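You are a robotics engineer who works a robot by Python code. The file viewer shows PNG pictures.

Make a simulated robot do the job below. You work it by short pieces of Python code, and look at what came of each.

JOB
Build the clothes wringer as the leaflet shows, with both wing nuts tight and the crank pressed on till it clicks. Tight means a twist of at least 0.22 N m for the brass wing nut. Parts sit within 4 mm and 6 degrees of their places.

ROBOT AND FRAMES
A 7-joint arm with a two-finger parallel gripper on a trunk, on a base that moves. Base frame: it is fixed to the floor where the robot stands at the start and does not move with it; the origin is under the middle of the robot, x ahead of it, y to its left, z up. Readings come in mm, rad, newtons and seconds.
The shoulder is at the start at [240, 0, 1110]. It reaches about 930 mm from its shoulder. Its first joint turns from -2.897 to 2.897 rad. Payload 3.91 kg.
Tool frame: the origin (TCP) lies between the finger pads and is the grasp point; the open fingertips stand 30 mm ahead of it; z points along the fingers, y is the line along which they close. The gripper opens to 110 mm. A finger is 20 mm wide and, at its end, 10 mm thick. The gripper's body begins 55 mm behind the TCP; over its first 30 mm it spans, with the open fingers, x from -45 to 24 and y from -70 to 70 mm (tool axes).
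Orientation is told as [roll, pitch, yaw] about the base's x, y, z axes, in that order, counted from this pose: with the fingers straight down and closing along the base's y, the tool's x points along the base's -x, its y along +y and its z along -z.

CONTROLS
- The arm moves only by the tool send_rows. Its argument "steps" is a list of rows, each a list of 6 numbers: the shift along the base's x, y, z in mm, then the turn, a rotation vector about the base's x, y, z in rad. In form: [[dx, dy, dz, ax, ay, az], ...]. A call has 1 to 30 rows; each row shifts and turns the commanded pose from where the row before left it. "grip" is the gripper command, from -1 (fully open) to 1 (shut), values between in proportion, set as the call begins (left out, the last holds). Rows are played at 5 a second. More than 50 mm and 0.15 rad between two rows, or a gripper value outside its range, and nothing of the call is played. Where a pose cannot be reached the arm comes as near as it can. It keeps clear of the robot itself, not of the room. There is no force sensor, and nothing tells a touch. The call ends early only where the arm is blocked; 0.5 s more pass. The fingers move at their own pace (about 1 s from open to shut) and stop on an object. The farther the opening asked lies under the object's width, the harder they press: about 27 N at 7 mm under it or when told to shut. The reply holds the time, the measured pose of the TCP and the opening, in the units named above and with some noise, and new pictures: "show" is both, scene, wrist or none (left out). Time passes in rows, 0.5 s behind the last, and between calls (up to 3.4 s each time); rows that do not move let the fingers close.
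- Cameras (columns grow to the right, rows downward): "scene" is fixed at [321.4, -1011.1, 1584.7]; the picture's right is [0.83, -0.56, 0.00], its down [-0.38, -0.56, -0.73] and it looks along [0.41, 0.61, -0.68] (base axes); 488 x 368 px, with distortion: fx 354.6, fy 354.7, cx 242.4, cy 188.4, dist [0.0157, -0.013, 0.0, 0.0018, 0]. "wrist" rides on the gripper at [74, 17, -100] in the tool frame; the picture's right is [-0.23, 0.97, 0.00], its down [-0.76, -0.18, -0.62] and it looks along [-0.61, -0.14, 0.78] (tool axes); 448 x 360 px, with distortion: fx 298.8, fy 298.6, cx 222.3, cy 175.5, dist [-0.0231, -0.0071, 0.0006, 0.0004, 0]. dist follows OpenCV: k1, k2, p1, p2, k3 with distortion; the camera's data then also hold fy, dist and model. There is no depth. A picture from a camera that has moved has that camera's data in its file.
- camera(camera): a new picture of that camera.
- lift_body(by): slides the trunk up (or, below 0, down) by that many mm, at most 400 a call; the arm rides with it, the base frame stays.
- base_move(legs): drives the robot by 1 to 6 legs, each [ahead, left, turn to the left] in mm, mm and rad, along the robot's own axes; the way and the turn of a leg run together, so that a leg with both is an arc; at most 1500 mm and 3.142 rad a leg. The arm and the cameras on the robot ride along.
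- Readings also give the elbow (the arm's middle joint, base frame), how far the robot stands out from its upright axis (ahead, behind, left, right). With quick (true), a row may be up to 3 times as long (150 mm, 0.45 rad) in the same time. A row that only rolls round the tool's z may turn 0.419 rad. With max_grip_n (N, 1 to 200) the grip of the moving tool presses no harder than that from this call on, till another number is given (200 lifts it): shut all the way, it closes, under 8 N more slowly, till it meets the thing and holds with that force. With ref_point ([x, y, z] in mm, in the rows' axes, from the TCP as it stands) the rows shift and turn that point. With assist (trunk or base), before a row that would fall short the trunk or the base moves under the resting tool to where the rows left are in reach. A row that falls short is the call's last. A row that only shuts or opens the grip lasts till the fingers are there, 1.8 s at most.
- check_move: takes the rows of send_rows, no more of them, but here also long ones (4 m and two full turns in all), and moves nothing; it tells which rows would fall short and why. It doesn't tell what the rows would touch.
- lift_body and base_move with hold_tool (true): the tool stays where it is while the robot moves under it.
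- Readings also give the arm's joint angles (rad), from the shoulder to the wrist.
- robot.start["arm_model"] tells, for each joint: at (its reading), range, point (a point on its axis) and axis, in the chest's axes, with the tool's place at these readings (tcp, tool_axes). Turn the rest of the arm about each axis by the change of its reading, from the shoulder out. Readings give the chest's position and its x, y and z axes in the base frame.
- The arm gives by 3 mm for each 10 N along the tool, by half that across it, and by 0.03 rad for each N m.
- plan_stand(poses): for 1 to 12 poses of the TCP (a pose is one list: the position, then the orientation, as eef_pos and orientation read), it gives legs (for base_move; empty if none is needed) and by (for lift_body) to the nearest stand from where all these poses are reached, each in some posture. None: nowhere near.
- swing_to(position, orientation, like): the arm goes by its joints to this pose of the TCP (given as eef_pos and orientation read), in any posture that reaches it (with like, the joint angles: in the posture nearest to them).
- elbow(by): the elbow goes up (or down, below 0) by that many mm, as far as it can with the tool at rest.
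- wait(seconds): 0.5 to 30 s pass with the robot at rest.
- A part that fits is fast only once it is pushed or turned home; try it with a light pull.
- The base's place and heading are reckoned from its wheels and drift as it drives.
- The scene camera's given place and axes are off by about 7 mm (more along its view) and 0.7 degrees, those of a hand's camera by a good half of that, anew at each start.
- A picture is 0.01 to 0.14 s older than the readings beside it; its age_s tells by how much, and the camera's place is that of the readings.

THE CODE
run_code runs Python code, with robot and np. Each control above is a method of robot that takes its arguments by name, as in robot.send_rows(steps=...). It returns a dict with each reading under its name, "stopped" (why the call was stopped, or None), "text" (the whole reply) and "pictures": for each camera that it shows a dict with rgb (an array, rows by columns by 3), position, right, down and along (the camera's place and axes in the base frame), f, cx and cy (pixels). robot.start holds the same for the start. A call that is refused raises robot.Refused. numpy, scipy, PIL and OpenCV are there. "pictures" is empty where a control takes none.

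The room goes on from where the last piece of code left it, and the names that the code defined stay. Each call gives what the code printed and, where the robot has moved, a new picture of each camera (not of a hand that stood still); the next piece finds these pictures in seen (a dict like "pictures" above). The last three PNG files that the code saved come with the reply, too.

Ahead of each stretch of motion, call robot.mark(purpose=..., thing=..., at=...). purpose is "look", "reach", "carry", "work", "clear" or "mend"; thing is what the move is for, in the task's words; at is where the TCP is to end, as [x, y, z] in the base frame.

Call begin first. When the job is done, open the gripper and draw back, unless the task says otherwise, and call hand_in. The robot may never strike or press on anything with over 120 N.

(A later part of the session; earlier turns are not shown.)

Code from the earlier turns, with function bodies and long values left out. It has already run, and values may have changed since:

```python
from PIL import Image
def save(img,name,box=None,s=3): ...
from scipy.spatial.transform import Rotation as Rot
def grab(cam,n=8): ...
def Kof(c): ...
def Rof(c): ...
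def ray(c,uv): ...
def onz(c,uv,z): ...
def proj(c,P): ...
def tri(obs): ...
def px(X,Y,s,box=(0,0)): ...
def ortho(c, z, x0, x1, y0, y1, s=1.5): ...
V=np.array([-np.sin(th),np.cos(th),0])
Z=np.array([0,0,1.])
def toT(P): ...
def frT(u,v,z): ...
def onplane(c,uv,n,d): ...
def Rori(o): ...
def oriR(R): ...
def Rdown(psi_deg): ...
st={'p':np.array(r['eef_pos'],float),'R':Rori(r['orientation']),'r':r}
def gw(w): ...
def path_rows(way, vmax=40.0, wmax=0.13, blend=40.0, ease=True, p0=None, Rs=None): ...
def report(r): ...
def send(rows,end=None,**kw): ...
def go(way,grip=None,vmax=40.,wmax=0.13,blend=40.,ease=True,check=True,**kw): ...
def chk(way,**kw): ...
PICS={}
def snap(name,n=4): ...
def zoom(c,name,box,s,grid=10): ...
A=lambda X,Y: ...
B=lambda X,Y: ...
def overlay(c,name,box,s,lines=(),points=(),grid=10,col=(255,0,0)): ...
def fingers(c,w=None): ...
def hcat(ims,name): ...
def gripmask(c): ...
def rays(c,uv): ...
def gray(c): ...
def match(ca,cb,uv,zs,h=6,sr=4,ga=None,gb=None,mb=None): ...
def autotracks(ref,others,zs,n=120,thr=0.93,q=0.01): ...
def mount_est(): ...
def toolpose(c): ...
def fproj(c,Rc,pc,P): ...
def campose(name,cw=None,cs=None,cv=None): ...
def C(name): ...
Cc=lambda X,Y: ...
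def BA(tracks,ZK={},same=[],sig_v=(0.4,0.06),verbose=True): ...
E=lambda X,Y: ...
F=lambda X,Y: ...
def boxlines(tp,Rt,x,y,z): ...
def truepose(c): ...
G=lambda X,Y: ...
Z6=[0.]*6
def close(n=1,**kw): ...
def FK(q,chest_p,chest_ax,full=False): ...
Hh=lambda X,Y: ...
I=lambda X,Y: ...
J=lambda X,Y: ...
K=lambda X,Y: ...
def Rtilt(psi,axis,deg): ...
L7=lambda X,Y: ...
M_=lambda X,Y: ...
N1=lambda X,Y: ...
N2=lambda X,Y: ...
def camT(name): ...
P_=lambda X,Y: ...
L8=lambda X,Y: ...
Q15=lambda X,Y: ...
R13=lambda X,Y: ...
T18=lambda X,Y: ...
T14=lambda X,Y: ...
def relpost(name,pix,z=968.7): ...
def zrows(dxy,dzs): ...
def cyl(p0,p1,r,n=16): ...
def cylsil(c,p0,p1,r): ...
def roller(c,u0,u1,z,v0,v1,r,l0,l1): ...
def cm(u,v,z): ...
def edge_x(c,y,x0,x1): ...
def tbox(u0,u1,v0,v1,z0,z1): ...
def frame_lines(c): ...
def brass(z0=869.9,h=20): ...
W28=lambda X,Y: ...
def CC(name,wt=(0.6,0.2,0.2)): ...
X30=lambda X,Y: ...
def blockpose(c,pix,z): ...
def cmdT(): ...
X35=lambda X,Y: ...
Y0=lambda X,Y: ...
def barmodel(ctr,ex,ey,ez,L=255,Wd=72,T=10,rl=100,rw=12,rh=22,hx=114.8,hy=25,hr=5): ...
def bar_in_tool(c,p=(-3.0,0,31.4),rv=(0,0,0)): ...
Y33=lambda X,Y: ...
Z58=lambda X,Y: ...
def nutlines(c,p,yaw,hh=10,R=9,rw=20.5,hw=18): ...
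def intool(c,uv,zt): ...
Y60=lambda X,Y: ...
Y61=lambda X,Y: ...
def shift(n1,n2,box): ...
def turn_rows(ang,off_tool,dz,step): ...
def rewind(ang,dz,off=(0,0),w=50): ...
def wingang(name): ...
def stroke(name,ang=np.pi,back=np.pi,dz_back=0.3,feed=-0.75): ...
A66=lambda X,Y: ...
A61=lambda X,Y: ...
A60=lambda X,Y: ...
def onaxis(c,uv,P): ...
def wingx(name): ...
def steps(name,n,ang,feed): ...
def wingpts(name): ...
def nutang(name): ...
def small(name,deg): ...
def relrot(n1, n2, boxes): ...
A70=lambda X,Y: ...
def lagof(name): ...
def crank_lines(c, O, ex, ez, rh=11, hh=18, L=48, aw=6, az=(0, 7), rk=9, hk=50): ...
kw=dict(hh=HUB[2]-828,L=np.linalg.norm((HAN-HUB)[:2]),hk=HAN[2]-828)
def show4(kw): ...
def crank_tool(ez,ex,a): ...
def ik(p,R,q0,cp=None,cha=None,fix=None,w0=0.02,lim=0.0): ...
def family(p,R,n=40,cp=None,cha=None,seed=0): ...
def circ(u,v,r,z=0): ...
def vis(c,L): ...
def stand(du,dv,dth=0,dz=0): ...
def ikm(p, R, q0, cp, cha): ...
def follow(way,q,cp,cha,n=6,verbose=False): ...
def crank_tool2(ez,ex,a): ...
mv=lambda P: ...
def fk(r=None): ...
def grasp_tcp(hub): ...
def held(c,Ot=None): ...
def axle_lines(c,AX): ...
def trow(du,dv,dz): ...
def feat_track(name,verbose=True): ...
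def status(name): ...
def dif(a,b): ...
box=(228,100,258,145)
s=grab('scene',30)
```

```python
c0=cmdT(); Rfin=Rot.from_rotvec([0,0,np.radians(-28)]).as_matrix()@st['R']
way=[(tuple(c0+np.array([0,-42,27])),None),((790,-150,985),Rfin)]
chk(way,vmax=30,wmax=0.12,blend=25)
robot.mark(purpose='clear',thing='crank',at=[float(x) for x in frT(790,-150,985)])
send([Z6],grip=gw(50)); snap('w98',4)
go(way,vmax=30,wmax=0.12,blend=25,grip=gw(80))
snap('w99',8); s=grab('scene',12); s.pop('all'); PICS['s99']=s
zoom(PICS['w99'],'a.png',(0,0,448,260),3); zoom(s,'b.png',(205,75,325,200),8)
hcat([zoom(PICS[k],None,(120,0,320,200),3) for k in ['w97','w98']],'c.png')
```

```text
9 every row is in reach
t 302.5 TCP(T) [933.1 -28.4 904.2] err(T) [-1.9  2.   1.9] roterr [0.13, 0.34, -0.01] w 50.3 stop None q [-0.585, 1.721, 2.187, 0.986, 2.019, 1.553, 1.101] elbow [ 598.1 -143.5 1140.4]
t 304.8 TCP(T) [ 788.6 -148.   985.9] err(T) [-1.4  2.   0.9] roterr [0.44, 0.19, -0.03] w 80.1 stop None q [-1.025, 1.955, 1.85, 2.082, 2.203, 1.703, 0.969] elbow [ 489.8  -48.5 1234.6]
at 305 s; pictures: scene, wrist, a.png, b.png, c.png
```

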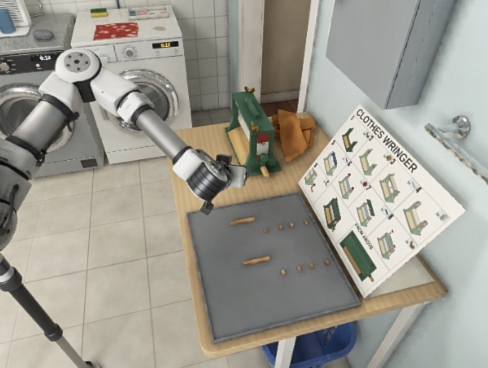

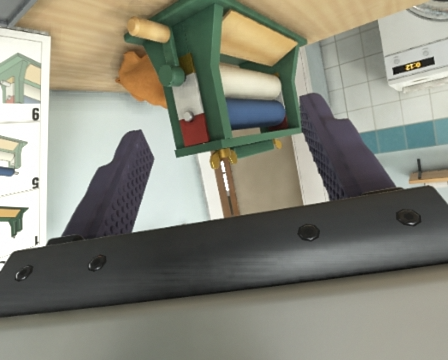

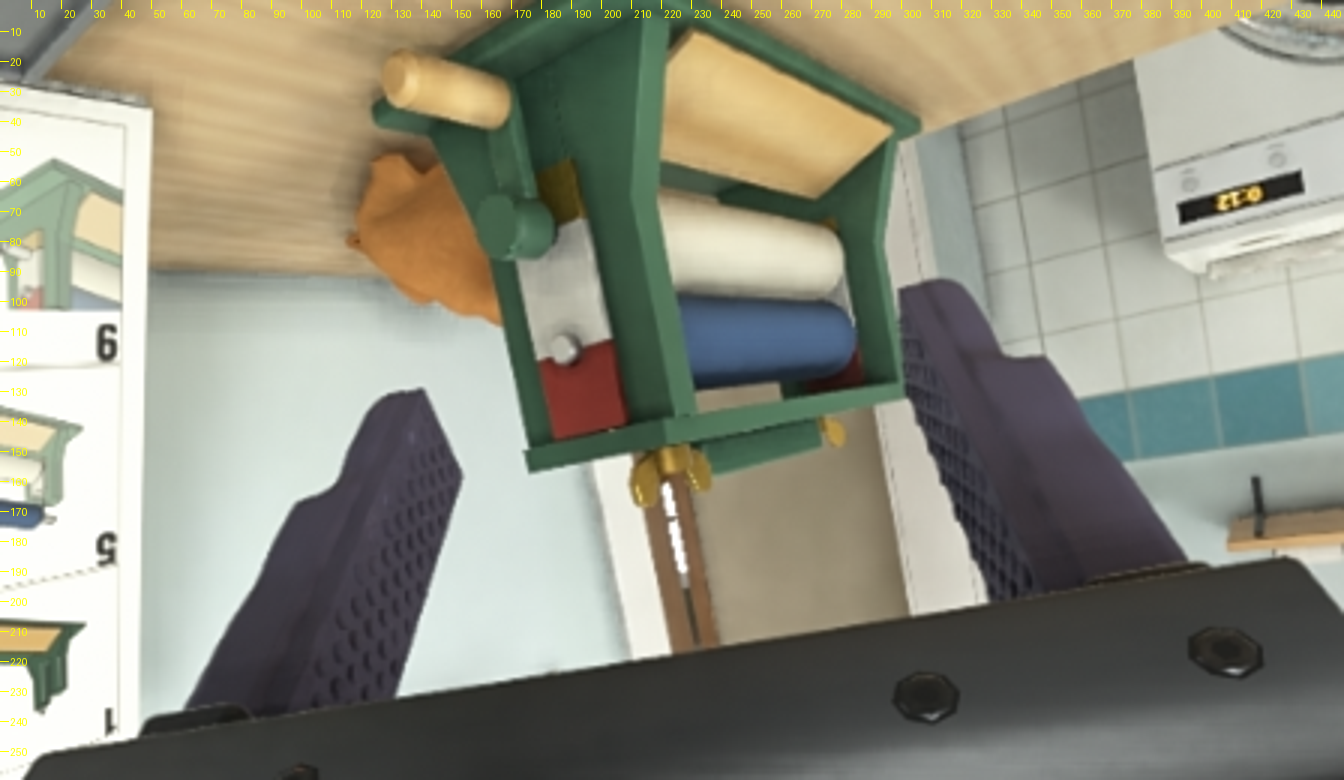

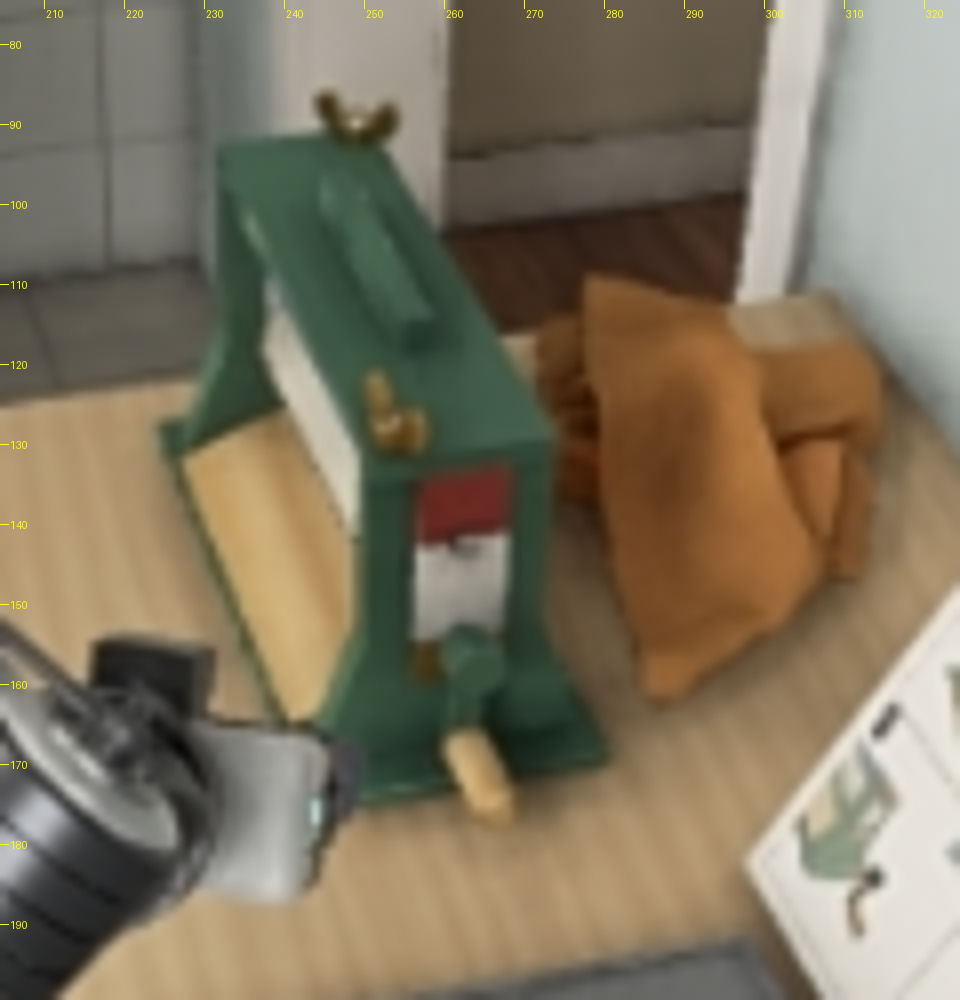

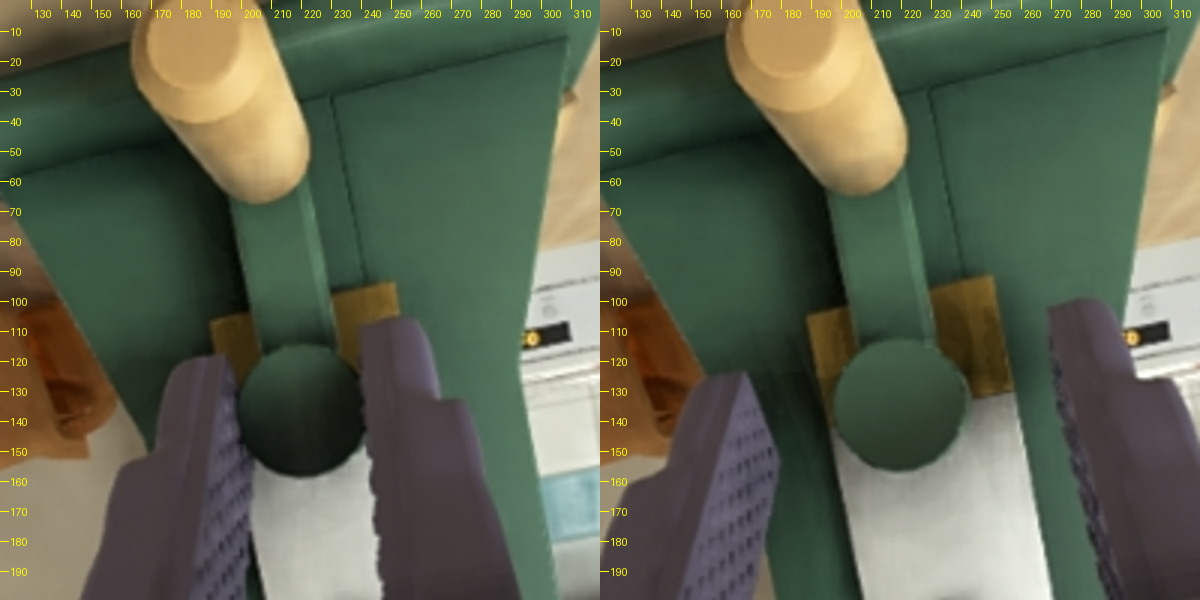

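```python
c=CC('w99')
overlay(c,'a.png',(110,0,310,180),6,crank_lines(c,frT(933.8,3.3,891.7),-Z,-V,**kw))
im=Image.fromarray(PICS['w99']['rgb'][0:200,100:330][::-1,::-1]).resize((230*5,200*5),Image.BICUBIC); im.save('b.png')
hcat([zoom(PICS[k],None,(160,70,470,368),3,grid=0) for k in ['S0','s99']],'c.png')
for nm,bx in [('cloth',(275,112,312,160)),('leaflet',(330,130,420,220)),('frame foot',(262,160,282,176)),('tray corner',(205,325,235,348))]: print(nm,shift('S0','s99',bx))
```

```text
cloth [0.15, -0.12, 0.82]
leaflet [-0.0, 0.0, 1.0]
frame foot [4.76, -0.72, 0.74]
tray corner [-0.34, 0.12, 0.87]
at 305 s; pictures: a.png, b.png, c.png
```

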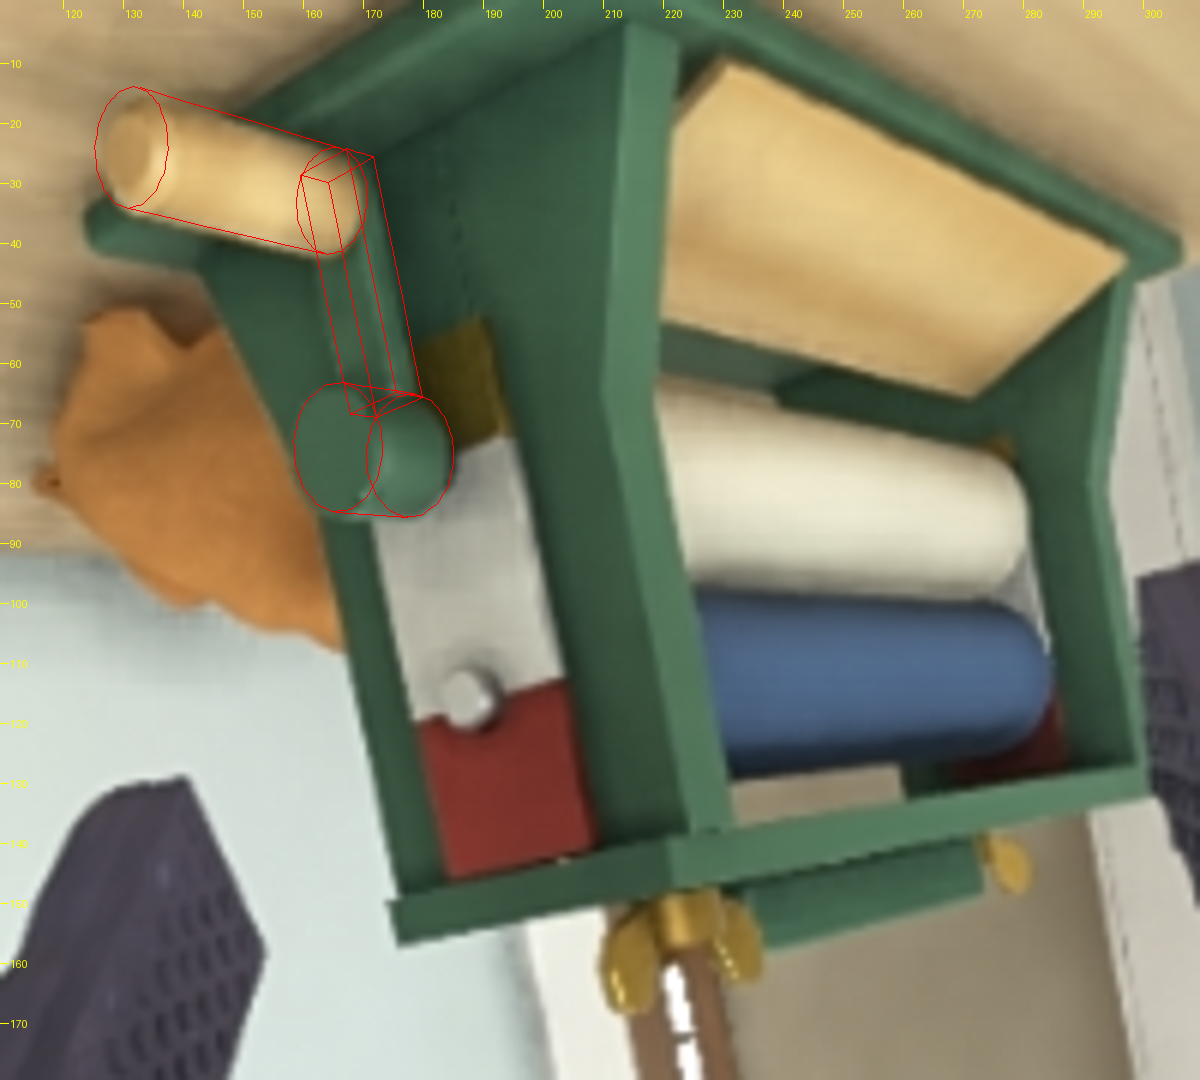

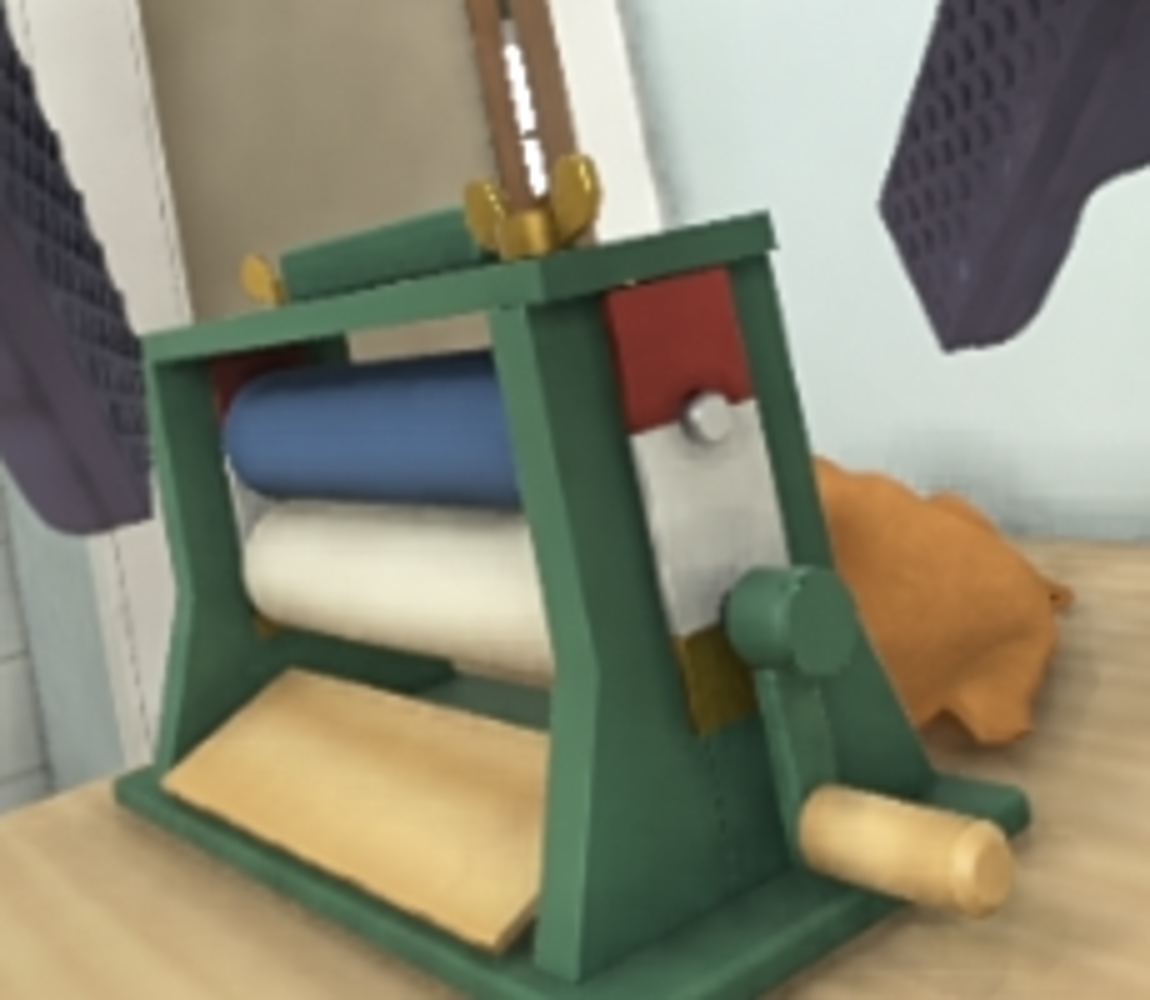

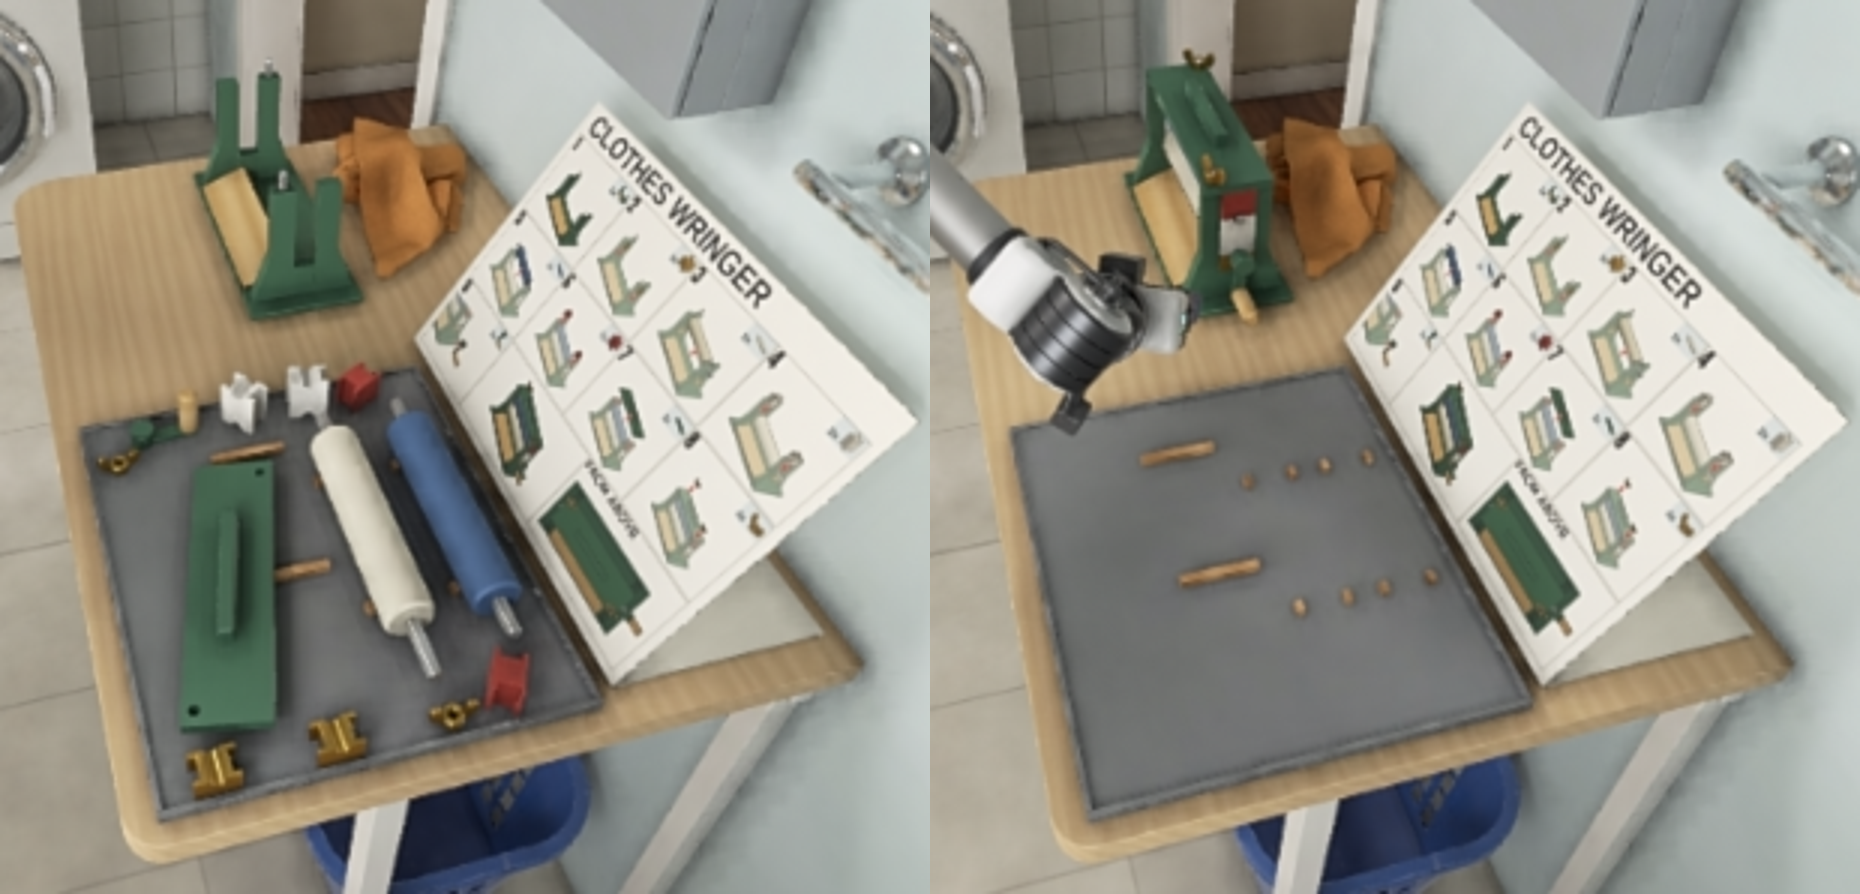

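```python
for nm,bx in [('near right corner',(272,162,286,177)),('far left corner',(219,123,232,138))]: print(nm,shift('S0','s99',bx))
print(st['r']['width'],toT(st['r']['eef_pos']))
```

```text
near right corner [0.18, -0.09, 0.98]
far left corner [-0.0, 0.09, 1.0]
80.1 [ 788.6 -148.   985.9]
at 305 s; pictures: none, as the robot has not moved
```

Request:
hand_in()

```text
Handed in.
```

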